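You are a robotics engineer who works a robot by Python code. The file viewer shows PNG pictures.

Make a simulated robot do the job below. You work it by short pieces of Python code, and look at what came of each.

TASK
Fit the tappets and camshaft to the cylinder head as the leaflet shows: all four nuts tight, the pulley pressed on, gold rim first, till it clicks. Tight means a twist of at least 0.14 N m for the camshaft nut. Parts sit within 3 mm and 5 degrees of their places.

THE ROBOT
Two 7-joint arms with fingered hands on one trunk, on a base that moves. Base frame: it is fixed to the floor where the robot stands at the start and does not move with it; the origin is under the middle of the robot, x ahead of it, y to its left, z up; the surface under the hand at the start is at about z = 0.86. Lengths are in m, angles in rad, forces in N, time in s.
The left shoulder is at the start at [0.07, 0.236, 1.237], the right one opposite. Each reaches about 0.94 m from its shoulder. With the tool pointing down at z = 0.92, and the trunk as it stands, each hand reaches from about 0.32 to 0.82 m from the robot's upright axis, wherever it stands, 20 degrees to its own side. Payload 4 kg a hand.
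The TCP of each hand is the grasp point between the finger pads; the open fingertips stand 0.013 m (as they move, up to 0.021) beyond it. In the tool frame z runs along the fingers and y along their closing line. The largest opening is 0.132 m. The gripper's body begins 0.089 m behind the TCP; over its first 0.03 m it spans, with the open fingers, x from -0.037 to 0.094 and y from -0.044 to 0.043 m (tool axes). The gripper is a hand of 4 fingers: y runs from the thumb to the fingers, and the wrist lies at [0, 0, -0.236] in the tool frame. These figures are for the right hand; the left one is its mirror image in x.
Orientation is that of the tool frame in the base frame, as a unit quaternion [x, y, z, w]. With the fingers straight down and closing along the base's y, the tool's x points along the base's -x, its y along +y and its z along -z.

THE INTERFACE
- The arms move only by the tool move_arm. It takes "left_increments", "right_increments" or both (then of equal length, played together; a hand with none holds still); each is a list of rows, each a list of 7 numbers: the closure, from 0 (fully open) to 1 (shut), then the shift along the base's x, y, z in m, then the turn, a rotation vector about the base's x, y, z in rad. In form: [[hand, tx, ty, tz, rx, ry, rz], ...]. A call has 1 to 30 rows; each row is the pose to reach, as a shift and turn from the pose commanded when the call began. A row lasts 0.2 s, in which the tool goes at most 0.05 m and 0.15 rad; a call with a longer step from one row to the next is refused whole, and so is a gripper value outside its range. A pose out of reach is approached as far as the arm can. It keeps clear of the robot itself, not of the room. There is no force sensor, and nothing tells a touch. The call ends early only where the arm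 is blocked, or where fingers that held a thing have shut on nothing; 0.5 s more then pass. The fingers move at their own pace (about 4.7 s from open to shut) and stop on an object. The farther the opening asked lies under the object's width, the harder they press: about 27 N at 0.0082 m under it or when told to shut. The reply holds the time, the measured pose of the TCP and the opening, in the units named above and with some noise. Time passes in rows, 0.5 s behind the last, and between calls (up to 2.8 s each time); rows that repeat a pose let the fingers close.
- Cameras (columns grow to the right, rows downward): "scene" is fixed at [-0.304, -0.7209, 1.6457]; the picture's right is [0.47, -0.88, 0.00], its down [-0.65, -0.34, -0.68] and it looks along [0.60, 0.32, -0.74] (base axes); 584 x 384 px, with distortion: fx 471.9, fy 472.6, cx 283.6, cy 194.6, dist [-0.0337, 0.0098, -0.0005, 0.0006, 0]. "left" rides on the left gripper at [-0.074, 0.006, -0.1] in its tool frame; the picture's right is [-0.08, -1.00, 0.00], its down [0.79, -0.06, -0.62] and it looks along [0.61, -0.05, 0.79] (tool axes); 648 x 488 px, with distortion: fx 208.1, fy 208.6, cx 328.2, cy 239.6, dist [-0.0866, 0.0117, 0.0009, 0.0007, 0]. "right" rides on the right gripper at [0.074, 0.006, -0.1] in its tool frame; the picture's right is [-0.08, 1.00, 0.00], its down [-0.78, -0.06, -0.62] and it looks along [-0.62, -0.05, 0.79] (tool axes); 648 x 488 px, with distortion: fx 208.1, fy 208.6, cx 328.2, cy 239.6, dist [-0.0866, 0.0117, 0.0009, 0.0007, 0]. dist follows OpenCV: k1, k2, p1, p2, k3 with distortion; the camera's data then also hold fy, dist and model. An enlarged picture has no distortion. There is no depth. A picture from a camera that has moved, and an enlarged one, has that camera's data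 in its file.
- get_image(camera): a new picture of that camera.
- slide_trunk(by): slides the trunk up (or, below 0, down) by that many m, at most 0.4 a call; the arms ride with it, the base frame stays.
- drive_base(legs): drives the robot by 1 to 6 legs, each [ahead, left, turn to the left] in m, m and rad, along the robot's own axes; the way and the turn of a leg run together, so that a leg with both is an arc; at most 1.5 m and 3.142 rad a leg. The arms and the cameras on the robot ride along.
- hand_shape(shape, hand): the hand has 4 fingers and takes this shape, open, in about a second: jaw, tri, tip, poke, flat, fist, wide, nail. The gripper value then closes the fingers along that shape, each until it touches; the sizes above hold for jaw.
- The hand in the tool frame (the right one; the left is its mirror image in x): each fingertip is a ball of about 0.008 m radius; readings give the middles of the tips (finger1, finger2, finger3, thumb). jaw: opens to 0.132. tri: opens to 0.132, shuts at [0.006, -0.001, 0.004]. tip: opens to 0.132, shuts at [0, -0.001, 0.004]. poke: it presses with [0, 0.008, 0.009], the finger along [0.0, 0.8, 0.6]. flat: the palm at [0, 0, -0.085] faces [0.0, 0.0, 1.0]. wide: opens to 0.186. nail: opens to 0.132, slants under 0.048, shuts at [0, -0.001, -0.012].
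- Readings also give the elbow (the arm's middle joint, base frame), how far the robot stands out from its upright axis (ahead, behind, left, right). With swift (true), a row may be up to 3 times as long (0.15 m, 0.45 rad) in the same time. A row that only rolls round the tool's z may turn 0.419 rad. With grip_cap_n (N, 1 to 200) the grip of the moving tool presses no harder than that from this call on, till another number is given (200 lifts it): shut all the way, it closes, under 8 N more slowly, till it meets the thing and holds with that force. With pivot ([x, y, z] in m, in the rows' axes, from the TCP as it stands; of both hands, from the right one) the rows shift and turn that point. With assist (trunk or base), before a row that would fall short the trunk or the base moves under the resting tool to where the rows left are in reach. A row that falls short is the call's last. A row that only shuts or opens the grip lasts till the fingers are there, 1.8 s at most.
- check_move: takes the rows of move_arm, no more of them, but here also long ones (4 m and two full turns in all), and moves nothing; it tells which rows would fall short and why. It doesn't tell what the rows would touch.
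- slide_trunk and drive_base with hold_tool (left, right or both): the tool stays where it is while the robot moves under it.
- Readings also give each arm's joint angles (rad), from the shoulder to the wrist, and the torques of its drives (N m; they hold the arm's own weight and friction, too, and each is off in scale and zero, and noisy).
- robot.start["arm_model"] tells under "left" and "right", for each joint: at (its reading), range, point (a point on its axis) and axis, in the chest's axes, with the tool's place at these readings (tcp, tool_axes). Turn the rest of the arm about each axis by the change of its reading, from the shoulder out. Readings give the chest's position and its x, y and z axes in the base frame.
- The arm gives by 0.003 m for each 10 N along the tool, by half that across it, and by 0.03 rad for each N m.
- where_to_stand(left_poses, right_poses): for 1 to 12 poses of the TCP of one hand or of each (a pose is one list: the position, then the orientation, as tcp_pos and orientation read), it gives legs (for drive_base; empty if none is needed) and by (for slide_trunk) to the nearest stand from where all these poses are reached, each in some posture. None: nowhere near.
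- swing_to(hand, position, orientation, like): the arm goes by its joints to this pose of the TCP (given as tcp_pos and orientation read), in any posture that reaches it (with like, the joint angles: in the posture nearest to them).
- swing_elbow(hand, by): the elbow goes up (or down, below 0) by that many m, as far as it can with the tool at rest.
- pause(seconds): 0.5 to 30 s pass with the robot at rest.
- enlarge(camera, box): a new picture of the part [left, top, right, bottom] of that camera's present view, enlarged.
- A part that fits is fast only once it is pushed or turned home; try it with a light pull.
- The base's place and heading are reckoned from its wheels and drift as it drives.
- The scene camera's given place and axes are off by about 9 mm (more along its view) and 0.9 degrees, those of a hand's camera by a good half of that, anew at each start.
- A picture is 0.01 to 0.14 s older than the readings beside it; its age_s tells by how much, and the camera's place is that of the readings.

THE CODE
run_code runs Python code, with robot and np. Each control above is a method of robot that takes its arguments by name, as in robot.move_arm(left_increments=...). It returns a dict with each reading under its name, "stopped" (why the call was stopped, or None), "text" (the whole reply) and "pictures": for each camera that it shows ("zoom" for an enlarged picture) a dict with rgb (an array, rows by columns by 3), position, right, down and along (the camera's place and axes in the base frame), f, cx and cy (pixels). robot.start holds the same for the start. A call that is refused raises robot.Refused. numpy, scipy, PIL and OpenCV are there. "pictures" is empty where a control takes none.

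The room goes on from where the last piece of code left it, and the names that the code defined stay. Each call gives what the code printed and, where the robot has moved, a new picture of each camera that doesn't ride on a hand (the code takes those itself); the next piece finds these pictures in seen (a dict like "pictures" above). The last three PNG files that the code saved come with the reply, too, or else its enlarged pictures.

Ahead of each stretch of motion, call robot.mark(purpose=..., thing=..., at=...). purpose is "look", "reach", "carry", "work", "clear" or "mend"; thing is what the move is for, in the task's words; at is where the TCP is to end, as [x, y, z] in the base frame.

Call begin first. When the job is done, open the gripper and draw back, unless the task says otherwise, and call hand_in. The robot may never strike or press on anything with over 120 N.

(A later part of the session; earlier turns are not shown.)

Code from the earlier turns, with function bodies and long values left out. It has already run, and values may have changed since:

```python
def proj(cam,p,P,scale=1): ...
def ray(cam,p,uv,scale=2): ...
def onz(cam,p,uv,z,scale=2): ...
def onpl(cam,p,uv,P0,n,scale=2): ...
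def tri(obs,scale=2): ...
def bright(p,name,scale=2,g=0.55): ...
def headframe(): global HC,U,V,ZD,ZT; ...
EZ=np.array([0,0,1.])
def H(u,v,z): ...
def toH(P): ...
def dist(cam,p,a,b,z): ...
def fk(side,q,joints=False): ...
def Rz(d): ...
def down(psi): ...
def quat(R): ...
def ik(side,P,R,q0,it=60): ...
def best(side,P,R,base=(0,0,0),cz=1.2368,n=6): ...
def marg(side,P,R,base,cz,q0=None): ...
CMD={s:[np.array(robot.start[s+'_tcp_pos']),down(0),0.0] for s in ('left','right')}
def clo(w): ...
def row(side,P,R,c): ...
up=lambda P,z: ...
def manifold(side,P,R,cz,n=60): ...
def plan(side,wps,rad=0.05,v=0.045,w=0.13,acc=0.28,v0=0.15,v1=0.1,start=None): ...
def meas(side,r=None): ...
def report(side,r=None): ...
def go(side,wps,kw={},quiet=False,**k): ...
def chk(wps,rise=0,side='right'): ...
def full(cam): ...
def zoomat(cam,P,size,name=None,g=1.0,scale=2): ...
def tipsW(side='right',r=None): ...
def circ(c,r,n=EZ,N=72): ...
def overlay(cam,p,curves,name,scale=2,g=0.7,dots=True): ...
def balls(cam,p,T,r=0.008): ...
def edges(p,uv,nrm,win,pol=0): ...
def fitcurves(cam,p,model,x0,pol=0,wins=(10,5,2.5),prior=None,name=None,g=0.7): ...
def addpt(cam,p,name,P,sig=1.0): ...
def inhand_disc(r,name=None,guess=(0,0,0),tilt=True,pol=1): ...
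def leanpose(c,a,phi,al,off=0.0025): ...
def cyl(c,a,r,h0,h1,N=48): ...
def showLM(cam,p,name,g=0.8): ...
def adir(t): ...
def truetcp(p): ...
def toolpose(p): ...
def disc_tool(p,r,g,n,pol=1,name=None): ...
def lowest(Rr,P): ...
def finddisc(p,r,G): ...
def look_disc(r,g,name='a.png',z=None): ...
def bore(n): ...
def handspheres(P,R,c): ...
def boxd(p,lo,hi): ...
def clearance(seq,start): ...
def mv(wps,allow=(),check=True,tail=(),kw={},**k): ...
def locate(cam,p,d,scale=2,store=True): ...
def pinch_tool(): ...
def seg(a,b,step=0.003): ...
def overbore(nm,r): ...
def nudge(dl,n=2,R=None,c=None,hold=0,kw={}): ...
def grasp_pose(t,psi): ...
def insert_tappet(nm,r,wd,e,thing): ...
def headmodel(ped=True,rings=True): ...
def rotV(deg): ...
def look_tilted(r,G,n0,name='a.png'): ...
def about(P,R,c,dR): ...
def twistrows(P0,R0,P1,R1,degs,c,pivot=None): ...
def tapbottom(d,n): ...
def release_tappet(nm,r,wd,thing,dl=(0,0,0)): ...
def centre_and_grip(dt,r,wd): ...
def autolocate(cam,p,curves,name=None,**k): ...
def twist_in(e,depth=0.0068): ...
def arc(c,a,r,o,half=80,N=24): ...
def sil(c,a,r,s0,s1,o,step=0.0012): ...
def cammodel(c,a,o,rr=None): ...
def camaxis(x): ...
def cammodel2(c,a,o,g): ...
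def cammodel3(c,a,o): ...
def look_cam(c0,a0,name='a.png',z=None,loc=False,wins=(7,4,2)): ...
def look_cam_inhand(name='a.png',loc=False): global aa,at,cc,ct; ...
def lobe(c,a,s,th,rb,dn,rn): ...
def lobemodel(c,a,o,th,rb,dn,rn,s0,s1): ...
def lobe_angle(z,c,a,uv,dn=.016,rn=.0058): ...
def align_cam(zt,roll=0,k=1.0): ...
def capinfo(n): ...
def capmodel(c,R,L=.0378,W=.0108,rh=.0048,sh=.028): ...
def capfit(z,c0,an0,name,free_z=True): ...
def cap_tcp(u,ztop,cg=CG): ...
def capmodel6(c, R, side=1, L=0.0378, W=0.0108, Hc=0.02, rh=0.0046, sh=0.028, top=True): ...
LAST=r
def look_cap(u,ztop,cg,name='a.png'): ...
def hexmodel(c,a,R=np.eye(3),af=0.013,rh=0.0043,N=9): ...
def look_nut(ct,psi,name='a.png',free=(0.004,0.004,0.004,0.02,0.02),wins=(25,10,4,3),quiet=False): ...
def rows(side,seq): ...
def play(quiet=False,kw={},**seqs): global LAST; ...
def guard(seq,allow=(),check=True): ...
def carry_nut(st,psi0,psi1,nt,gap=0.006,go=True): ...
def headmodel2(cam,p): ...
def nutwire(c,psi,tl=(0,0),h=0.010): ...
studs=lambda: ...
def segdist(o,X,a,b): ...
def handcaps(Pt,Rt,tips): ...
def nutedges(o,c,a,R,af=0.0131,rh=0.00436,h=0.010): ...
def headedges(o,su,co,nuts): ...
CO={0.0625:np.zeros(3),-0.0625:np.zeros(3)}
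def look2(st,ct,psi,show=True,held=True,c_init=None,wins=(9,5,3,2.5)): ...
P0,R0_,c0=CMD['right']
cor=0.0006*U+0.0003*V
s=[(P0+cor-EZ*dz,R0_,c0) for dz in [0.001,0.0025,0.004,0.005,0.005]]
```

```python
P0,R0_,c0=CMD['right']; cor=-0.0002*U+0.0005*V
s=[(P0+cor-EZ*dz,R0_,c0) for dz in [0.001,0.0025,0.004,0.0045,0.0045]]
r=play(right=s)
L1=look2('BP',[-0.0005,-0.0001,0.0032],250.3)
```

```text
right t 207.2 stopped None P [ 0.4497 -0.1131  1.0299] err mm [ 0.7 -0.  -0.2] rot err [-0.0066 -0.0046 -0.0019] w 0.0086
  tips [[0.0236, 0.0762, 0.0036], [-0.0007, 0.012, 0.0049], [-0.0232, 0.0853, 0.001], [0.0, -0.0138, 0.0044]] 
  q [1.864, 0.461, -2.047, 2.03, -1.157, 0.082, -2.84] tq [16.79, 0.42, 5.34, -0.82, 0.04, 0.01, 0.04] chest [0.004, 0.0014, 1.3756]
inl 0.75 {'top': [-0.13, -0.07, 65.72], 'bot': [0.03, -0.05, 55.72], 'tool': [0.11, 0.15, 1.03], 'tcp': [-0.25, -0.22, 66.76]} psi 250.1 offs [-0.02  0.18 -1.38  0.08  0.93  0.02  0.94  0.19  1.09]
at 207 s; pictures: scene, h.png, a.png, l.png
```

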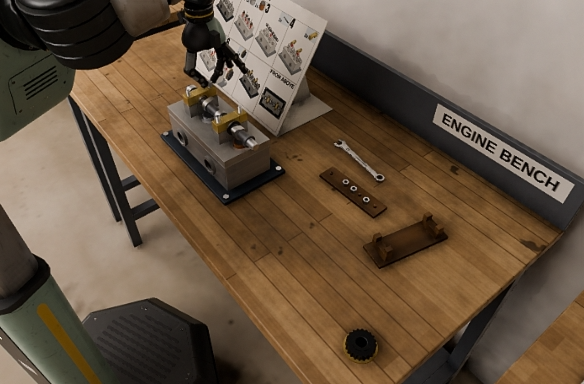

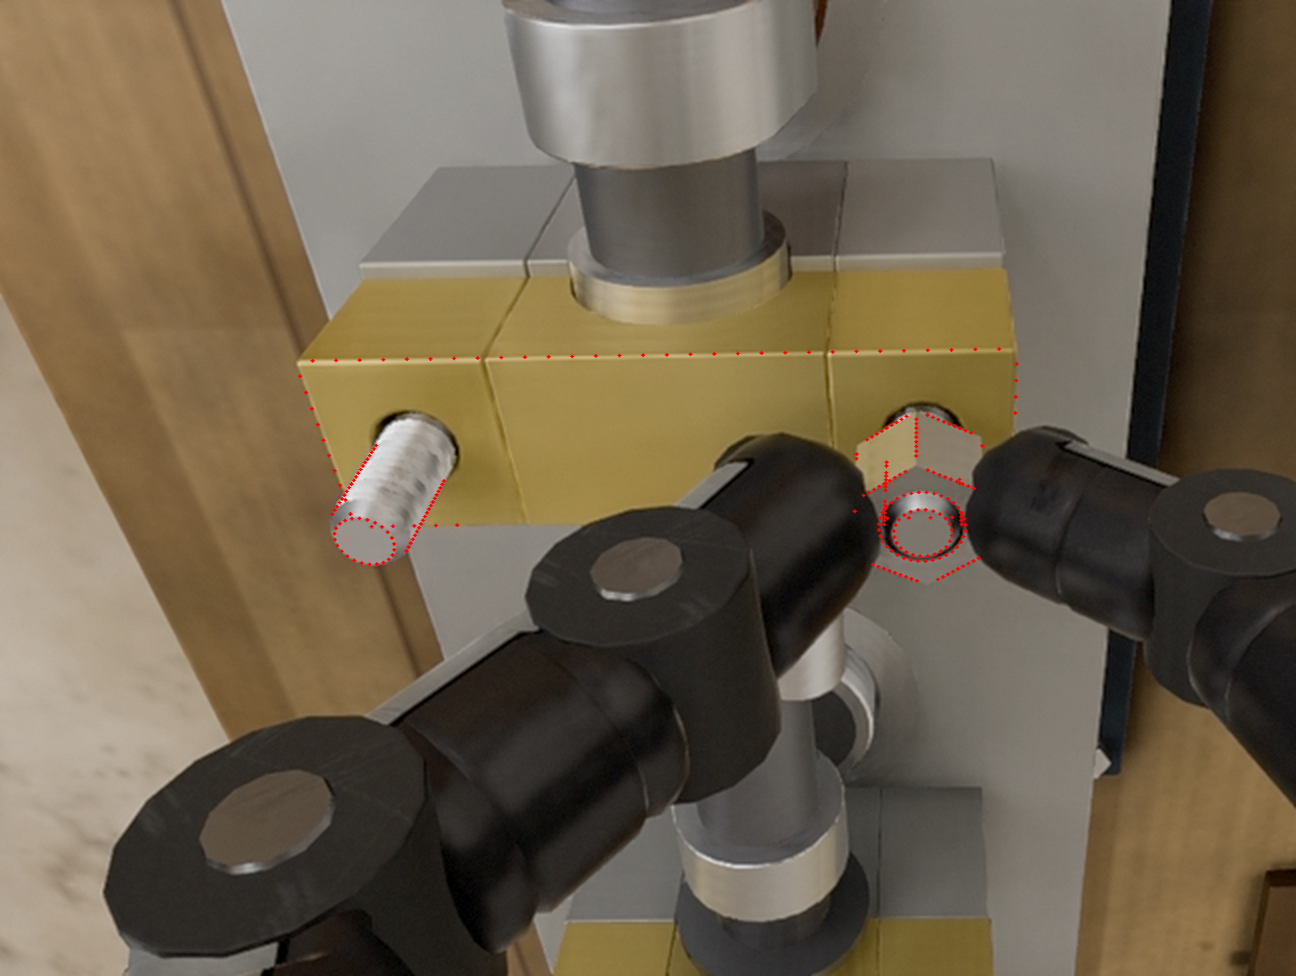

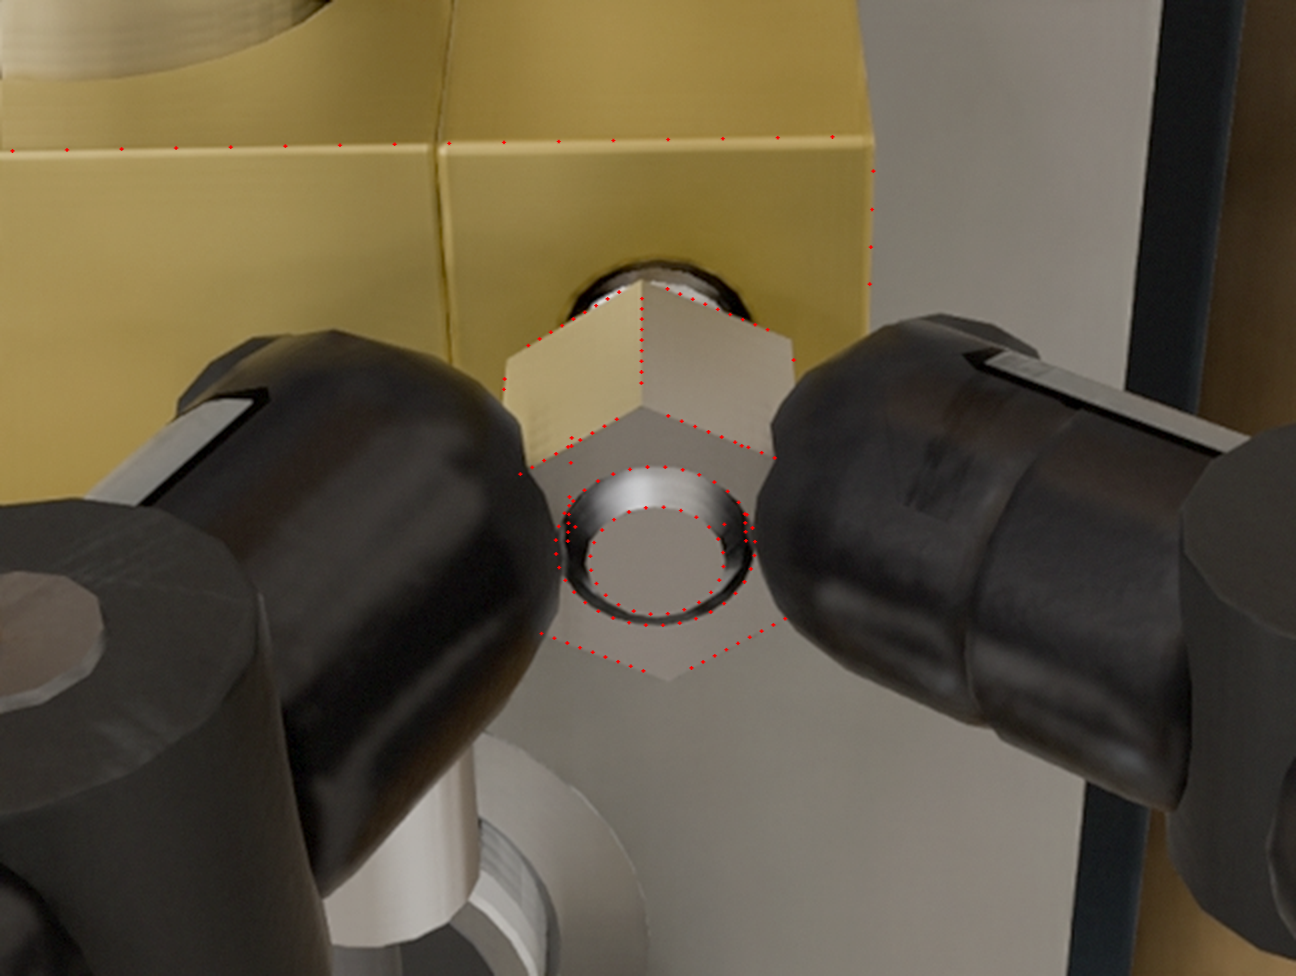

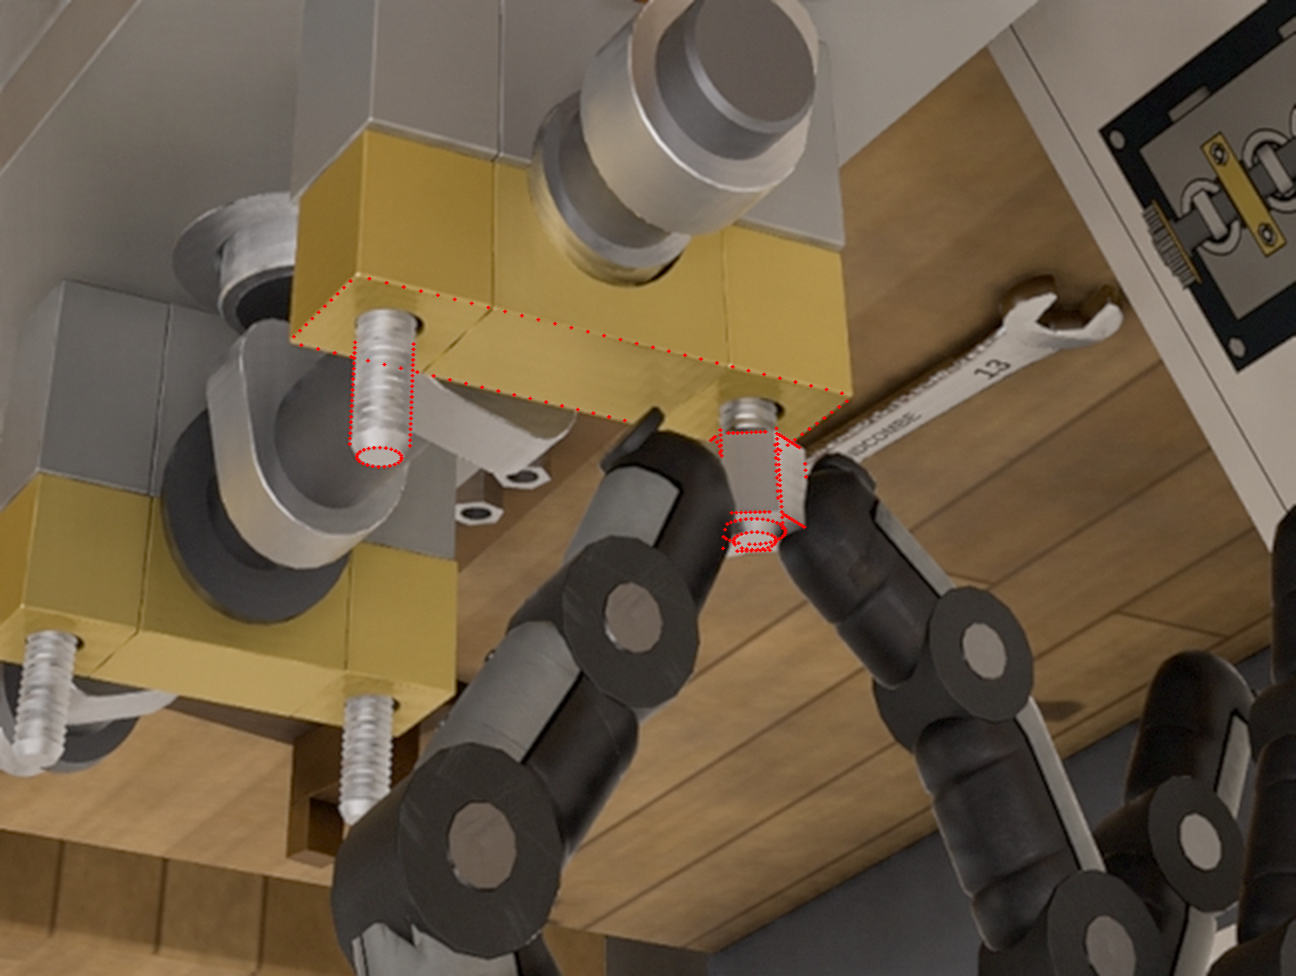

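```python
def rollsteps(total,wmax=23.0,acc=9.0):
    """angles (deg) reached row by row, eased at both ends"""
    T=abs(total); n=2
    while True:
        st=np.minimum(wmax,acc*np.minimum(np.arange(1,n+1),np.arange(n,0,-1)))
        if st.sum()>=T: break
        n+=1
    return np.sign(total)*np.cumsum(st)*T/st.sum()
def psi_now(): R=CMD['right'][1]; return np.degrees(np.arctan2(R[1,1],R[0,1]))-90
def rollrows(P,psi0,total,c,dP=np.zeros(3),**k):
    a=rollsteps(total,**k); return [(P+dP*x/total,down(psi0+x),c) for x in a]
robot.mark(purpose='work',thing='first nut: screw it down',at=H(0.0625,0.028,0.063).tolist())
P0,R0_,c0=CMD['right']; print(psi_now())
s=rollrows(P0,250,-320,1.0,dP=-0.0006*EZ)
try: r=play(right=s)
except robot.Refused as e:
    print('refused',e); r=play(right=rollrows(P0,250,-320,1.0))
L1=look2('BP',[0,0,0.0015],-70)
```

```text
-109.99999999999999
right t 210.8 stopped None P [ 0.4486 -0.1139  1.0283] err mm [-0.4 -0.8 -1.2] rot err [ 0.      0.     -0.0037] w 0.0103
  tips [[0.0236, 0.0762, 0.0036], [-0.0007, 0.012, 0.0049], [-0.0232, 0.0853, 0.001], [-0.0001, -0.0127, 0.003]] 
  q [1.773, 0.501, -1.932, 2.018, -1.257, 0.047, 2.716] tq [16.69, 0.66, 6.17, -0.32, -0.21, 0.03, 0.05] chest [0.0052, 0.0014, 1.3762]
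inl 0.76 {'top': [-0.06, -0.05, 64.83], 'bot': [0.03, -0.06, 54.83], 'tool': [0.24, 0.33, 0.76], 'tcp': [-0.46, -0.12, 65.59]} psi -67.6 offs [-0.02  0.14 -0.83 -0.03 -0.34 -0.45  0.57  0.21 -5.05]
at 211 s; pictures: scene, h.png, a.png, l.png
```

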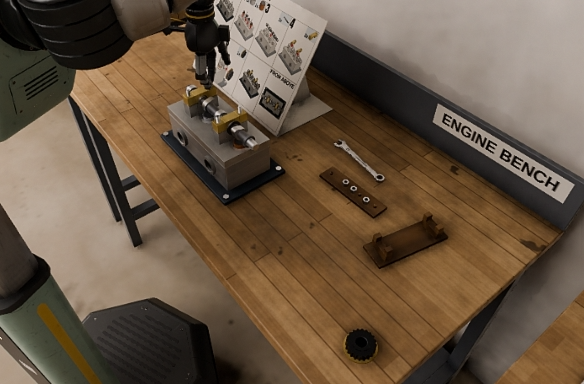

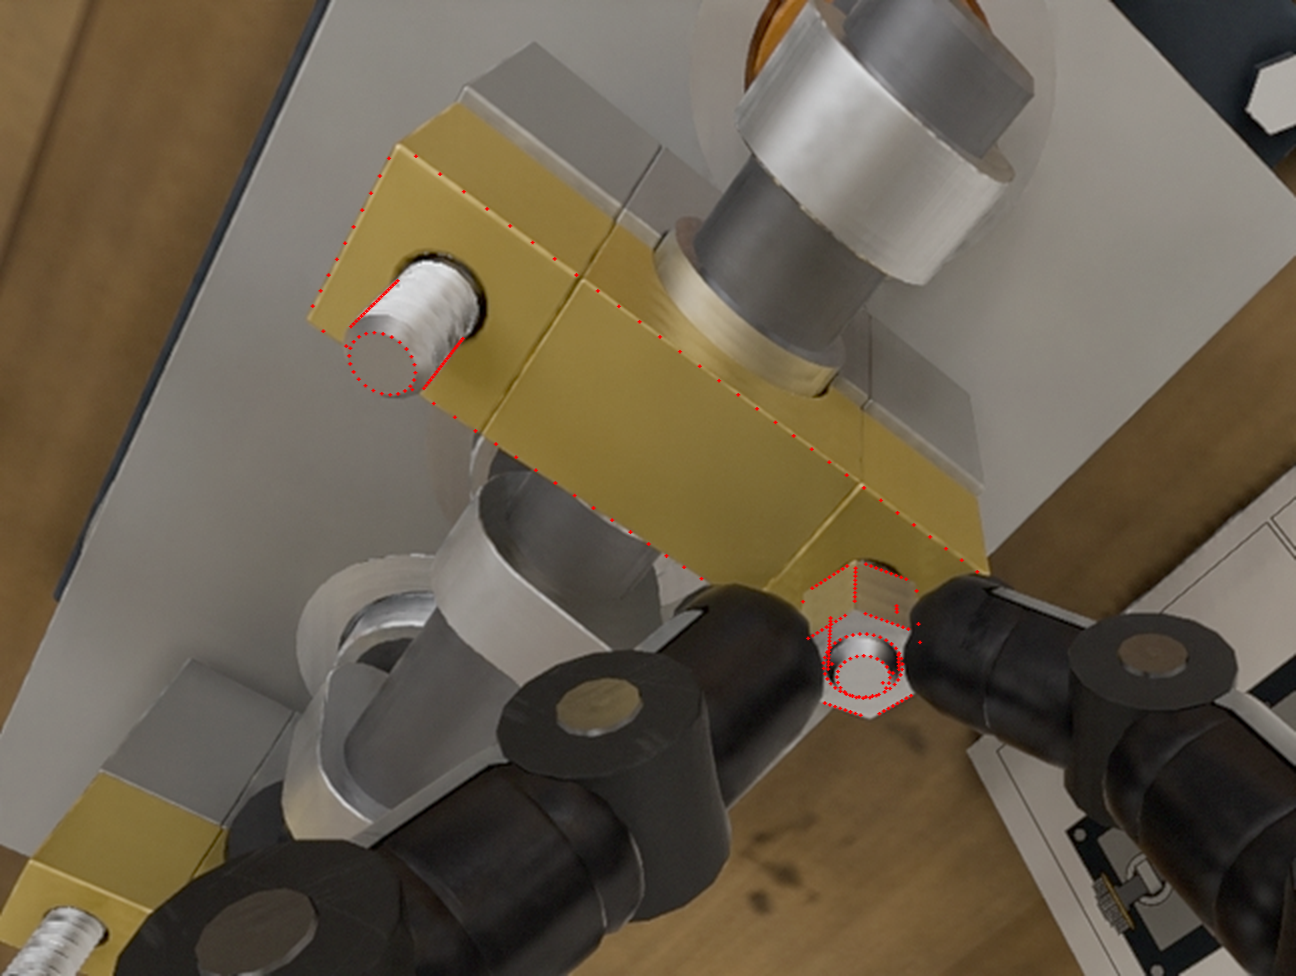

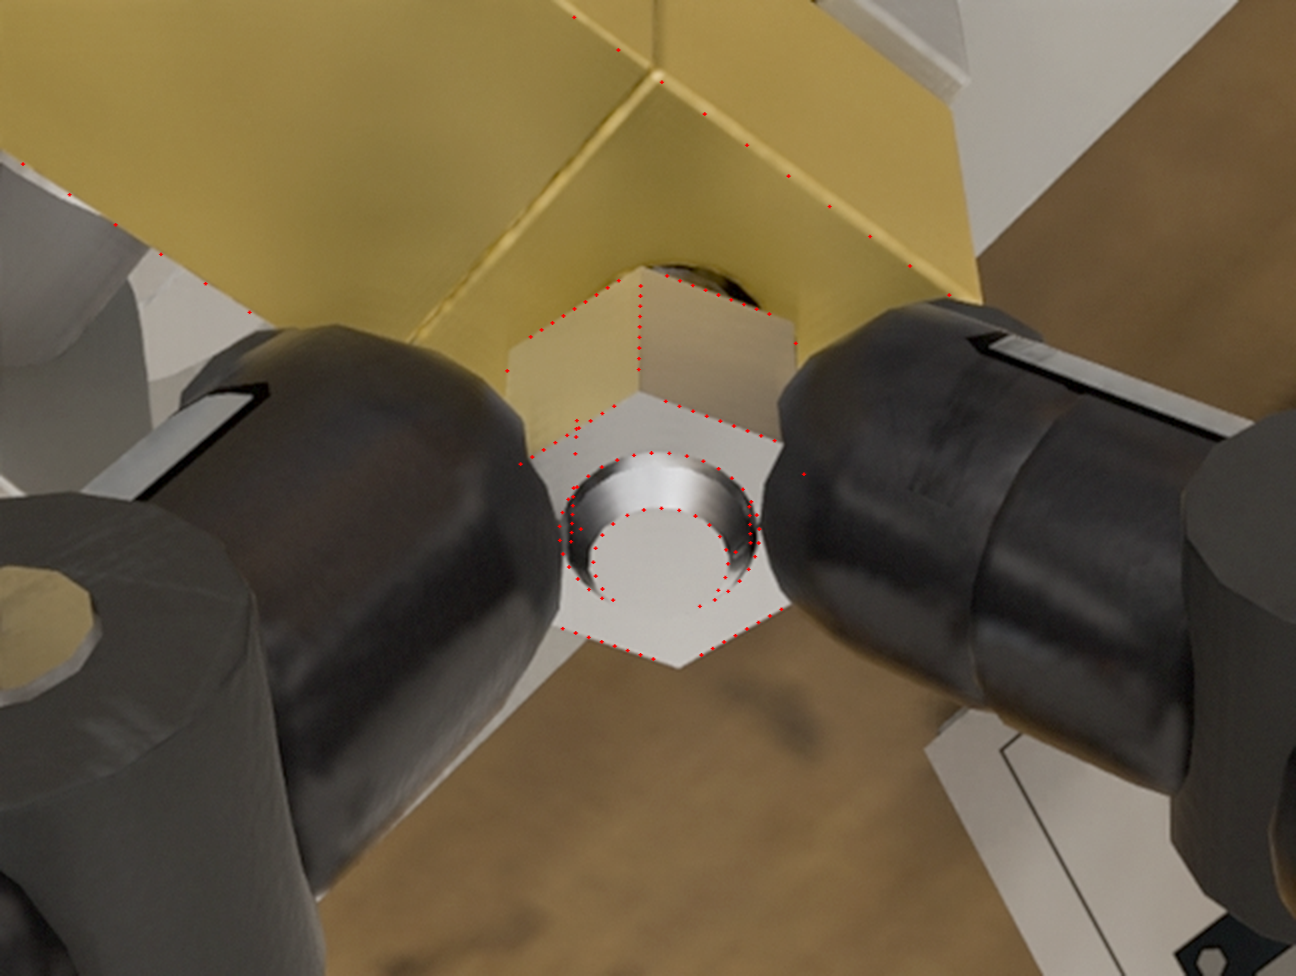

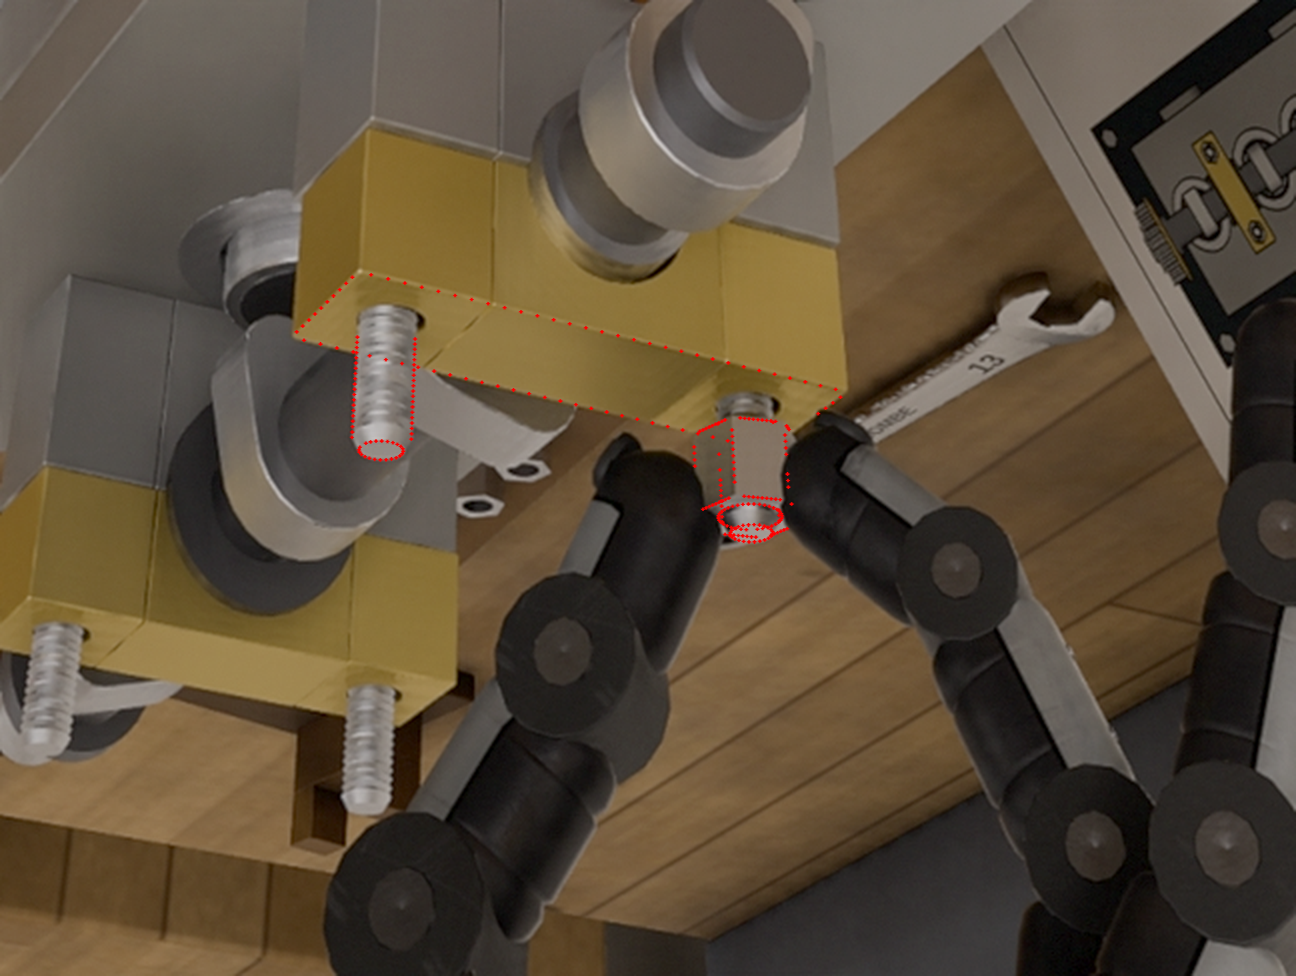

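```python
CO[0.0625]=np.array([0.0005,0.0002,0]); COP=clo(0.021)
P0,R0_,c0=CMD['right']
s=[(P0,R0_,COP)]+rollrows(P0,-70,302,COP,dP=0.0012*EZ)
r=play(right=s)
L1=look2('BP',[0,0,0.0015],232.4)
print('cmd',np.round(1000*(toH(CMD['right'][0])-[.0625,.028,0]),2))
```

```text
right t 215.3 stopped None P [ 0.4475 -0.1132  1.0282] err mm [-1.5 -0.1 -2.5] rot err [-0.0071  0.001   0.0009] w 0.0219
  tips [[0.0237, 0.103, -0.0111], [0.0, 0.0178, 0.0047], [-0.0237, 0.1018, -0.0119], [0.0005, -0.02, 0.0033]] 
  q [2.028, 0.367, -2.262, 2.051, -0.937, 0.157, -2.466] tq [17.65, 0.76, 5.66, -2.07, 0.19, -0.01, 0.01] chest [0.0051, 0.0014, 1.3763]
inl 0.76 {'top': [-0.07, -0.06, 64.71], 'bot': [0.09, 0.02, 54.71], 'tool': [1.16, 0.99, 1.29], 'tcp': [-0.96, -1.31, 66.0]} psi 232.2 offs [ 0.2   0.12 -1.91  0.    0.03 -0.37  0.93  0.27  1.89]
cmd [-1.19 -0.26 68.4 ]
at 215 s; pictures: scene, h.png, a.png, l.png
```

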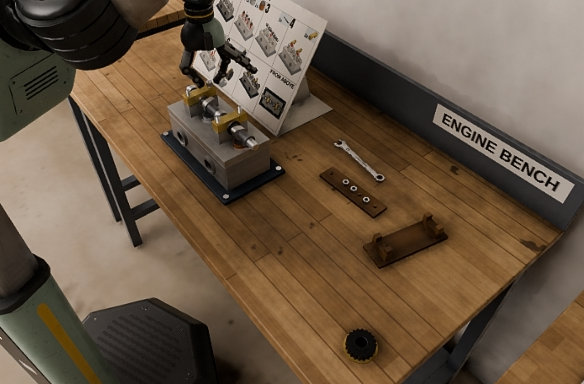

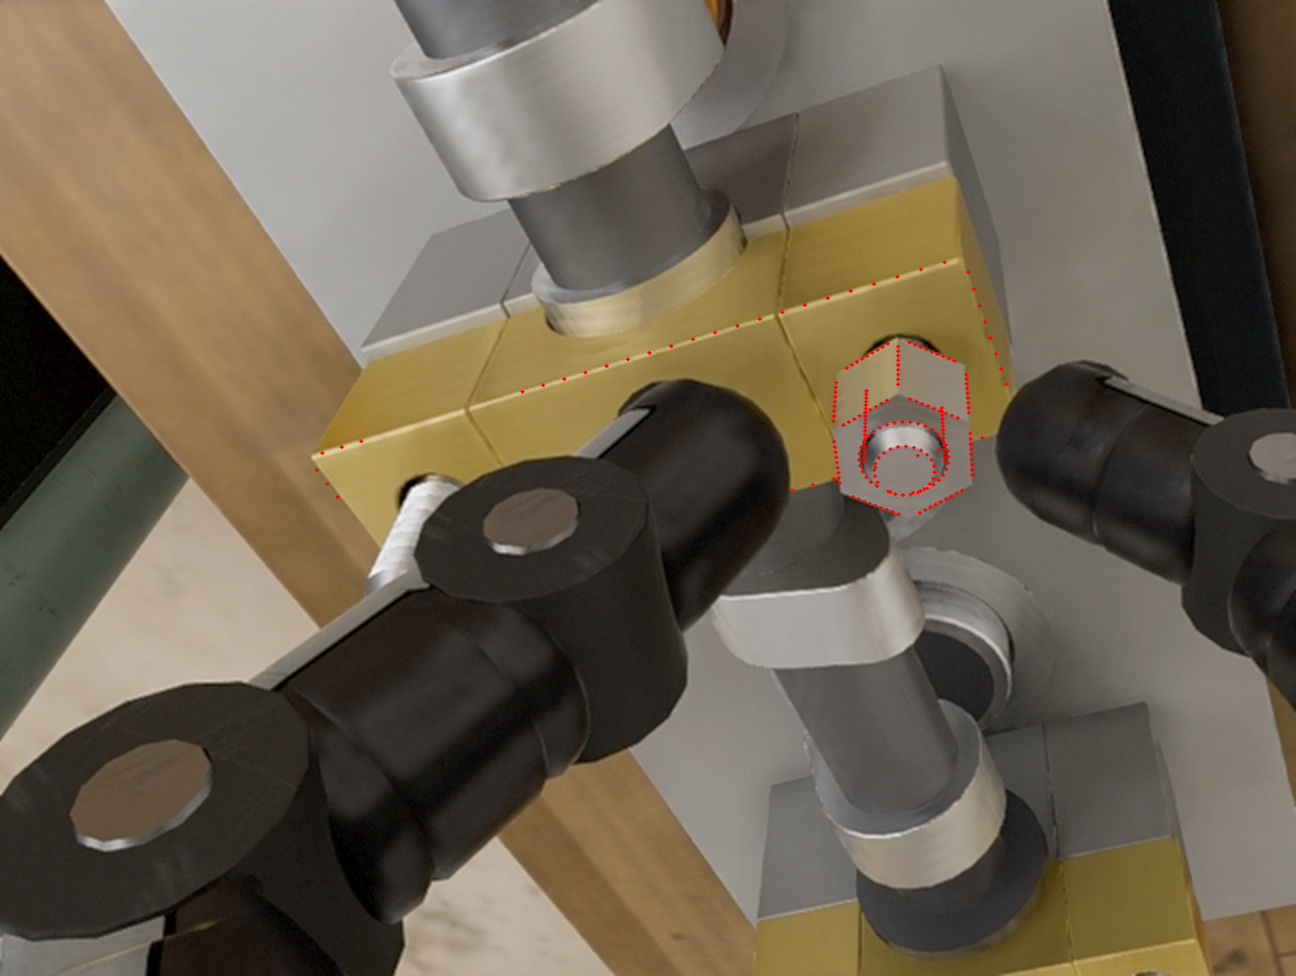

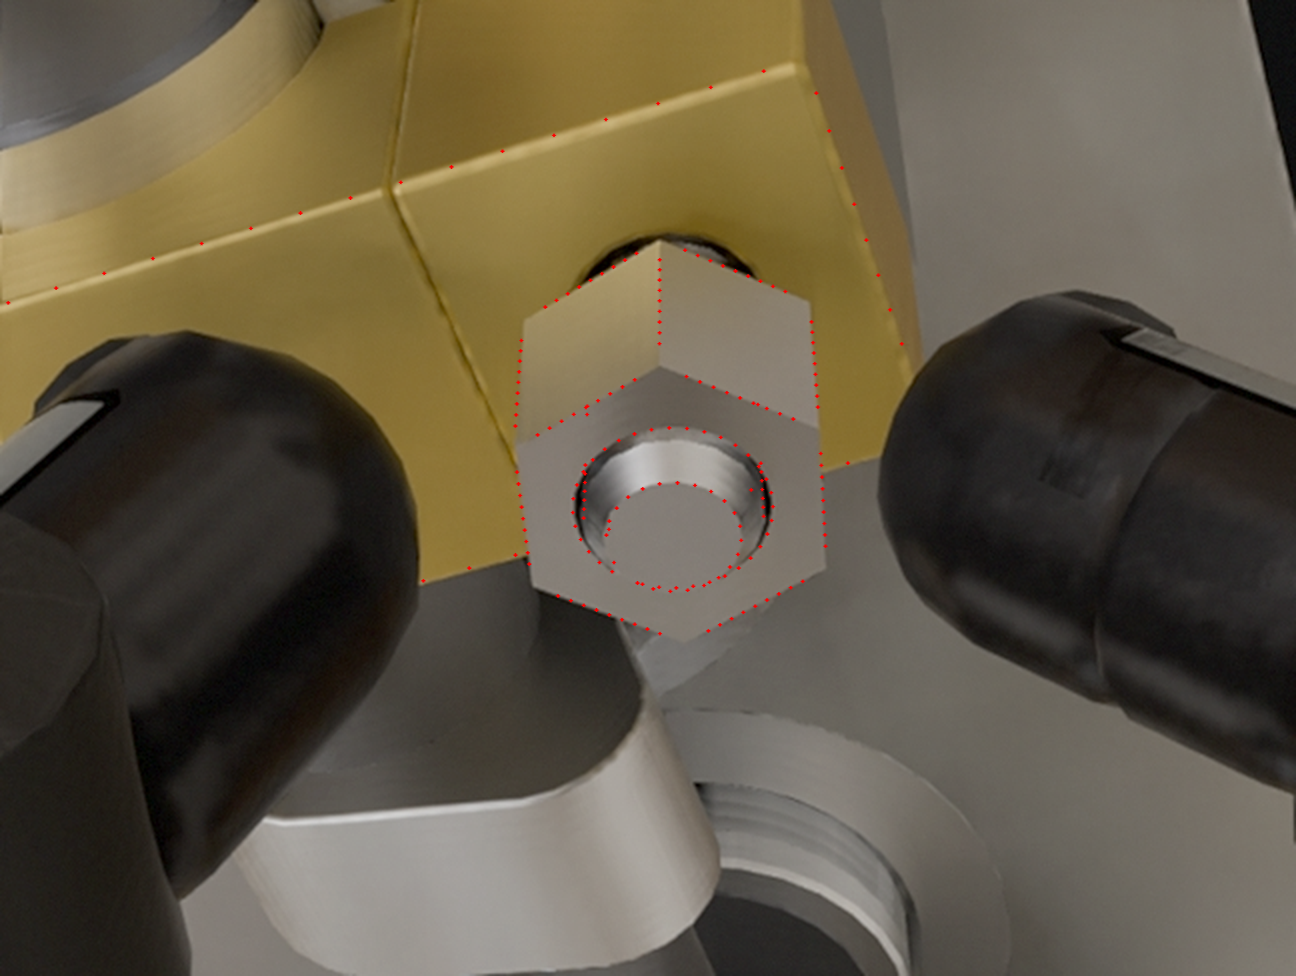

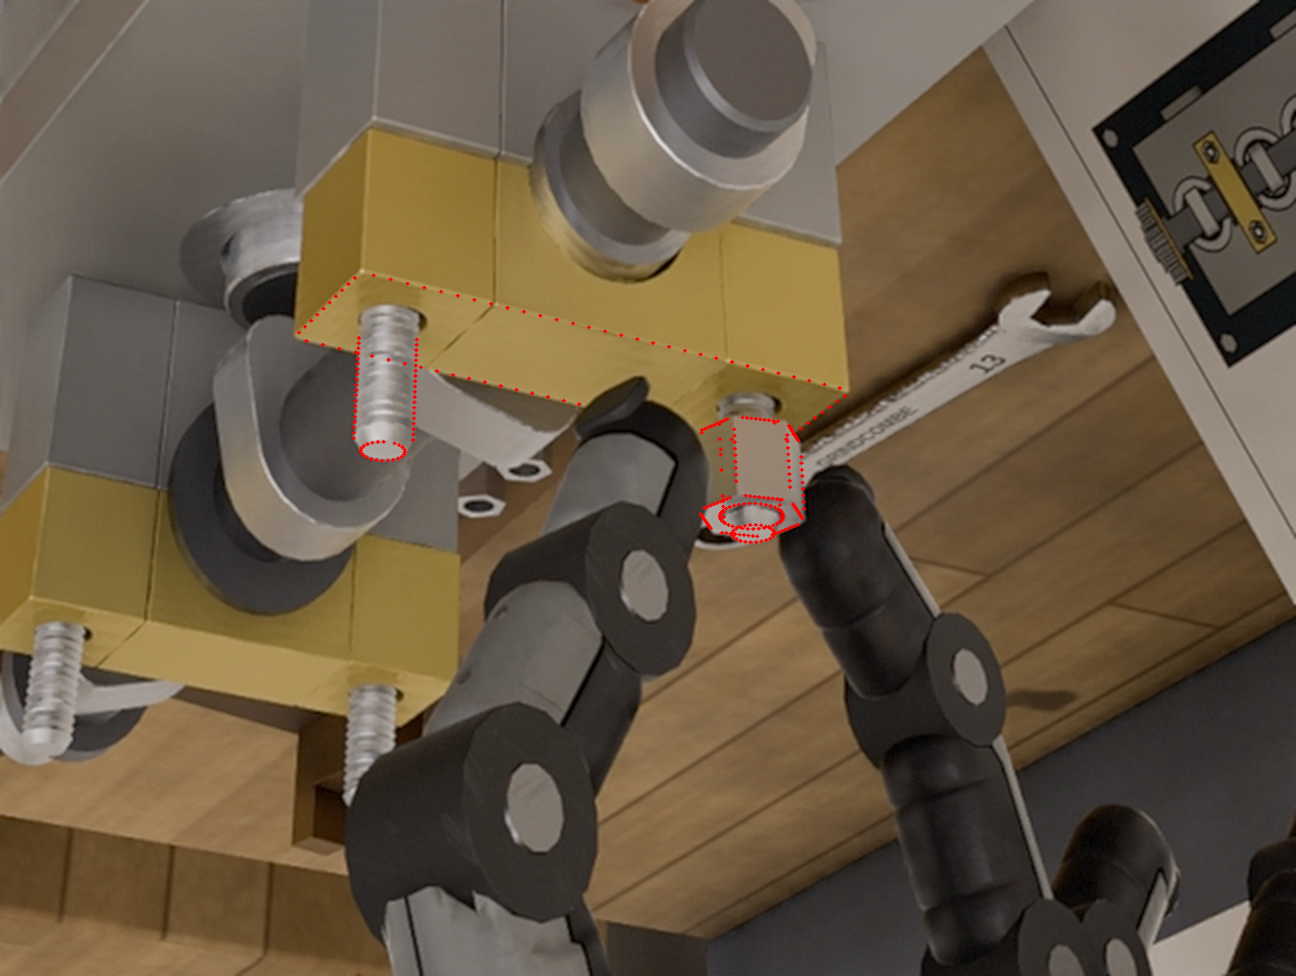

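```python
def fwd(st,psi0,total,L,ztool=0.0012,cap=8,zmin=0.0632,gain=0.8,show=False,**k):
    """recentre from the look L, pinch, and turn clockwise by total"""
    P0,R0_,c0=CMD['right']; zt=max(L['top'][2]+ztool,zmin); dz=max(-0.00125*total/360,zmin-zt)
    P1=P0-gain*(L['tcp'][0]*U+L['tcp'][1]*V)+gain*(zt-L['tcp'][2])*EZ; assert np.linalg.norm(P1-P0)<0.005
    s=[(P1,down(psi0),clo(0.016)),(P1,down(psi0),1.0)]+rollrows(P1,psi0,-total,1.0,dP=dz*EZ,**k)
    r=play(right=s,kw=dict(grip_cap_n=cap),quiet=True); print('fwd t',r['clock'],r['stopped'],'w',r['right_grip_width'],'q',r['right_joint angles'],'tq',r['right_joint torques'],'elbow',r['right_elbow'])
    return look2(st,[0,0,zt-L['top'][2]+0.0008],psi0-total+2,show=show)
def back(st,psi0,psi1,ztool=0.002,show=False,dz=0):
    P0,R0_,c0=CMD['right']; s=[(P0,R0_,COP)]+rollrows(P0,psi0,psi1-psi0,COP,dP=dz*EZ)
    r=play(right=s,quiet=True); print('back t',r['clock'],r['stopped'],'w',r['right_grip_width'],'q',r['right_joint angles'],'tq',r['right_joint torques'],'elbow',r['right_elbow'])
    return look2(st,[0,0,ztool],psi1,show=show)
L1=fwd('BP',232,298,L1); ph=-66
for i in range(1):
    if abs(L1['psi']-ph)>8 or LAST['stopped']: break
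    p1=L1['psi']+300; L1=back('BP',ph,p1)
    L1=fwd('BP',p1,298,L1,show=True); ph=p1-298
```

```text
fwd t 219.8 None w 0.0076 q [1.77, 0.499, -1.927, 2.012, -1.264, 0.047, 2.644] tq [18.34, -0.15, 7.63, -1.19, 0.15, -0.37, 0.04] elbow [0.384, -0.3784, 1.4279]
inl 0.74 {'top': [-0.08, -0.03, 63.71], 'bot': [-0.02, -0.06, 53.71], 'tool': [0.36, -0.35, 1.13], 'tcp': [-0.07, 0.48, 64.85]} psi -63.9 offs [-0.07  0.03 -0.96  0.   -0.59 -0.51  0.56  0.54 -4.02]
back t 224.2 None w 0.0214 q [2.028, 0.361, -2.269, 2.042, -0.93, 0.161, -2.541] tq [18.27, 0.0, 5.53, -2.23, 0.14, 0.07, 0.02] elbow [0.377, -0.3368, 1.5043]
inl 0.76 {'top': [-0.22, -0.02, 63.57], 'bot': [-0.12, 0.06, 53.57], 'tool': [-0.15, -0.63, 1.17], 'tcp': [-0.18, 0.63, 64.74]} psi 235.8 offs [ 0.1  -0.34 -1.53  0.03  0.46 -0.14  0.83  0.3   0.22]
fwd t 228.8 None w 0.0112 q [1.803, 0.485, -1.977, 2.014, -1.216, 0.059, 2.583] tq [18.52, 0.7, 7.28, -1.13, 0.21, -0.42, 0.03] elbow [0.3828, -0.3716, 1.4371]
inl 0.69 {'top': [-0.08, -0.06, 62.76], 'bot': [-0.04, -0.06, 52.76], 'tool': [-0.48, -0.65, 0.52], 'tcp': [0.72, -0.03, 63.27]} psi -60.4 offs [ 0.02 -0.12 -1.44 -0.07 -0.23 -0.39  0.55  0.7  -5.93]
at 229 s; pictures: scene, h.png, a.png, l.png
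```

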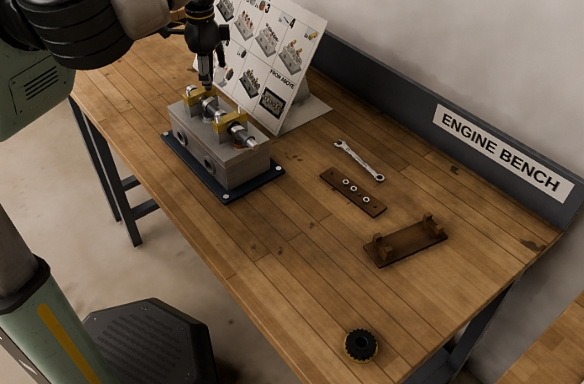

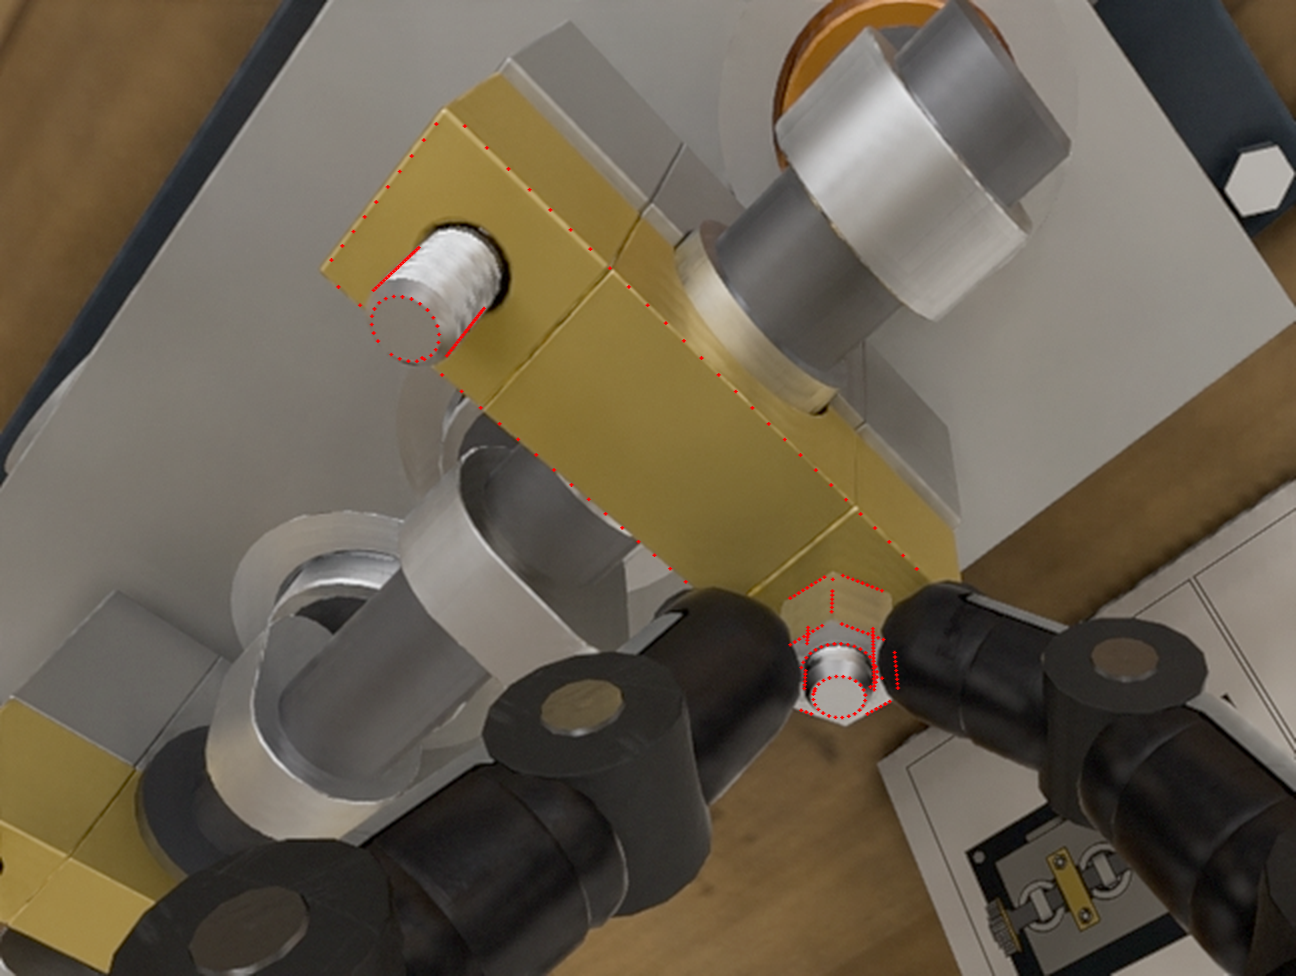

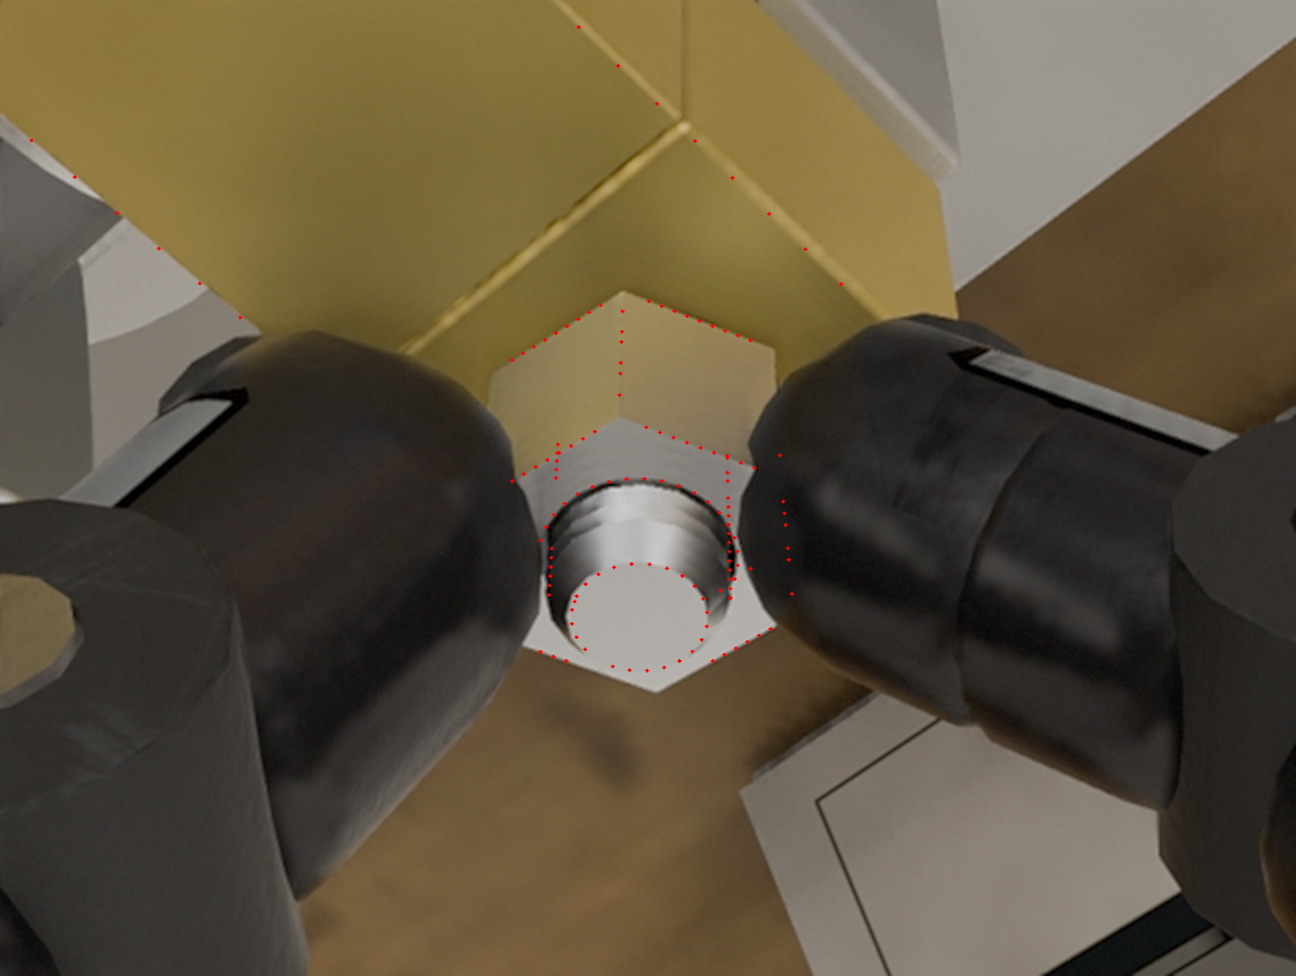

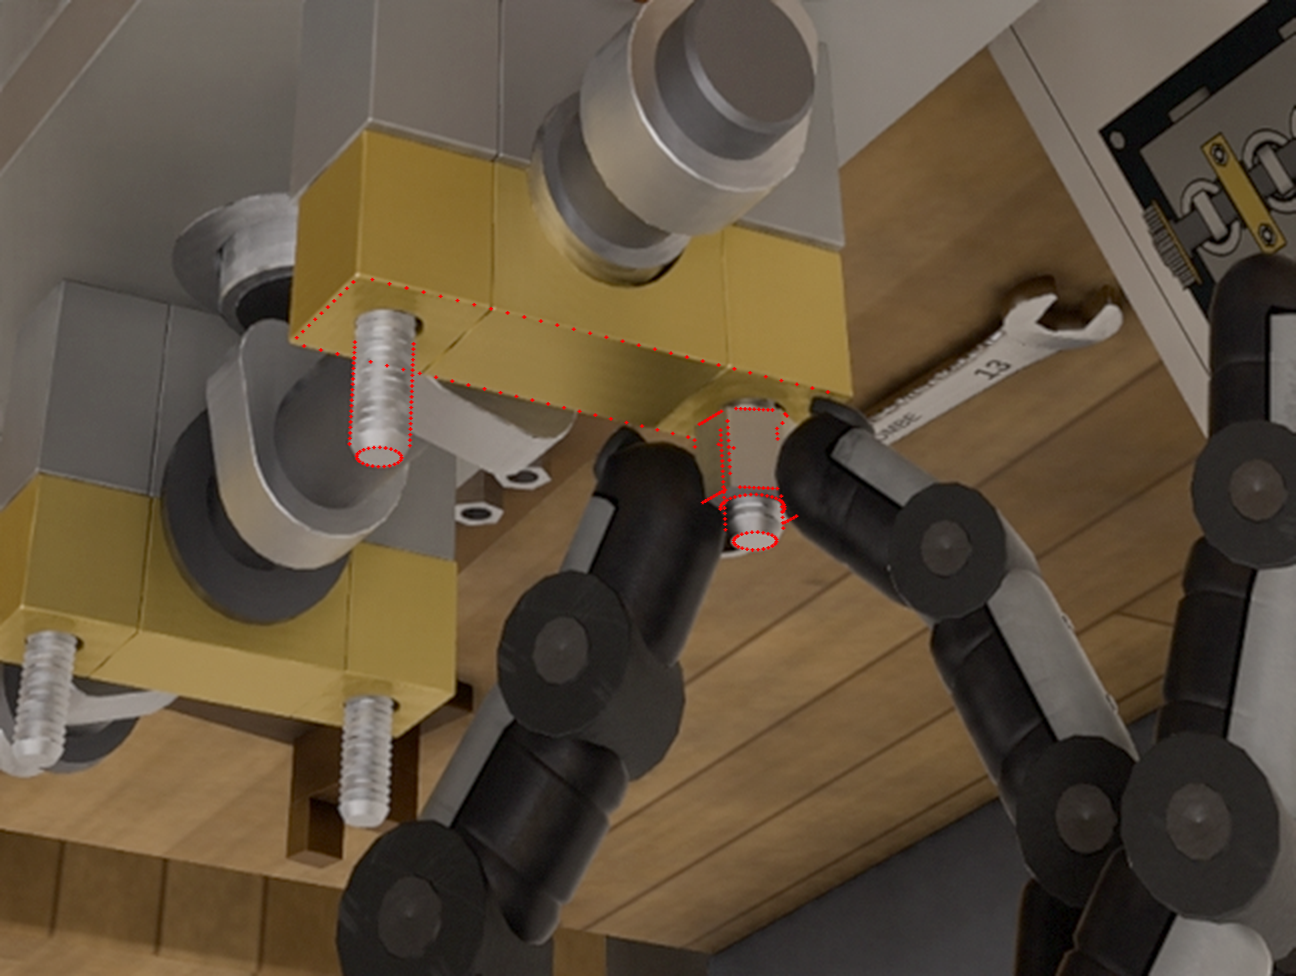

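```python
p1=L1['psi']+300; L1=back('BP',ph,p1,dz=0.0005)
L1=fwd('BP',p1,304,L1,zmin=0.0635); ph=p1-304
if abs(L1['psi']-ph)<8 and not LAST['stopped']:
    p1=L1['psi']+300; L1=back('BP',ph,p1,show=True)
print(p1)
```

```text
back t 233.2 None w 0.0211 q [2.018, 0.365, -2.258, 2.042, -0.939, 0.152, -2.606] tq [18.34, 0.17, 5.37, -1.94, 0.13, 0.06, 0.04] elbow [0.3791, -0.3384, 1.5042]
inl 0.73 {'top': [-0.3, -0.03, 62.49], 'bot': [-0.2, 0.06, 52.49], 'tool': [-1.34, 0.32, 1.4], 'tcp': [1.08, -0.21, 63.89]} psi 239.5 offs [ 0.14 -0.48 -1.48  0.03 -0.1  -0.42  0.84  0.27 -0.2 ]
fwd t 238.1 None w 0.0082 q [1.798, 0.485, -1.97, 2.016, -1.227, 0.056, 2.627] tq [19.75, 0.1, 7.94, -1.66, -0.15, -0.26, 0.03] elbow [0.3859, -0.3707, 1.4348]
inl 0.77 {'top': [-0.08, 0.04, 61.62], 'bot': [-0.01, -0.03, 51.62], 'tool': [0.31, 0.04, 2.06], 'tcp': [-0.31, 0.25, 63.68]} psi -62.3 offs [ 0.04  0.05 -0.96 -0.03 -0.23 -0.4   0.6   0.29 -4.89]
back t 242.7 None w 0.0189 q [2.012, 0.374, -2.253, 2.044, -0.948, 0.147, -2.574] tq [18.35, 0.88, 5.74, -1.71, 0.16, -0.09, 0.07] elbow [0.3793, -0.341, 1.5004]
inl 0.77 {'top': [-0.18, -0.03, 61.55], 'bot': [-0.11, 0.01, 51.55], 'tool': [0.62, -0.4, 2.25], 'tcp': [-0.84, 0.26, 63.81]} psi 237.6 offs [ -0.11  -0.41  -0.59  -0.18  -0.24  -0.28   0.19   0.22 -11.31]
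237.66524962795953
at 243 s; pictures: scene, h.png, a.png, l.png
```

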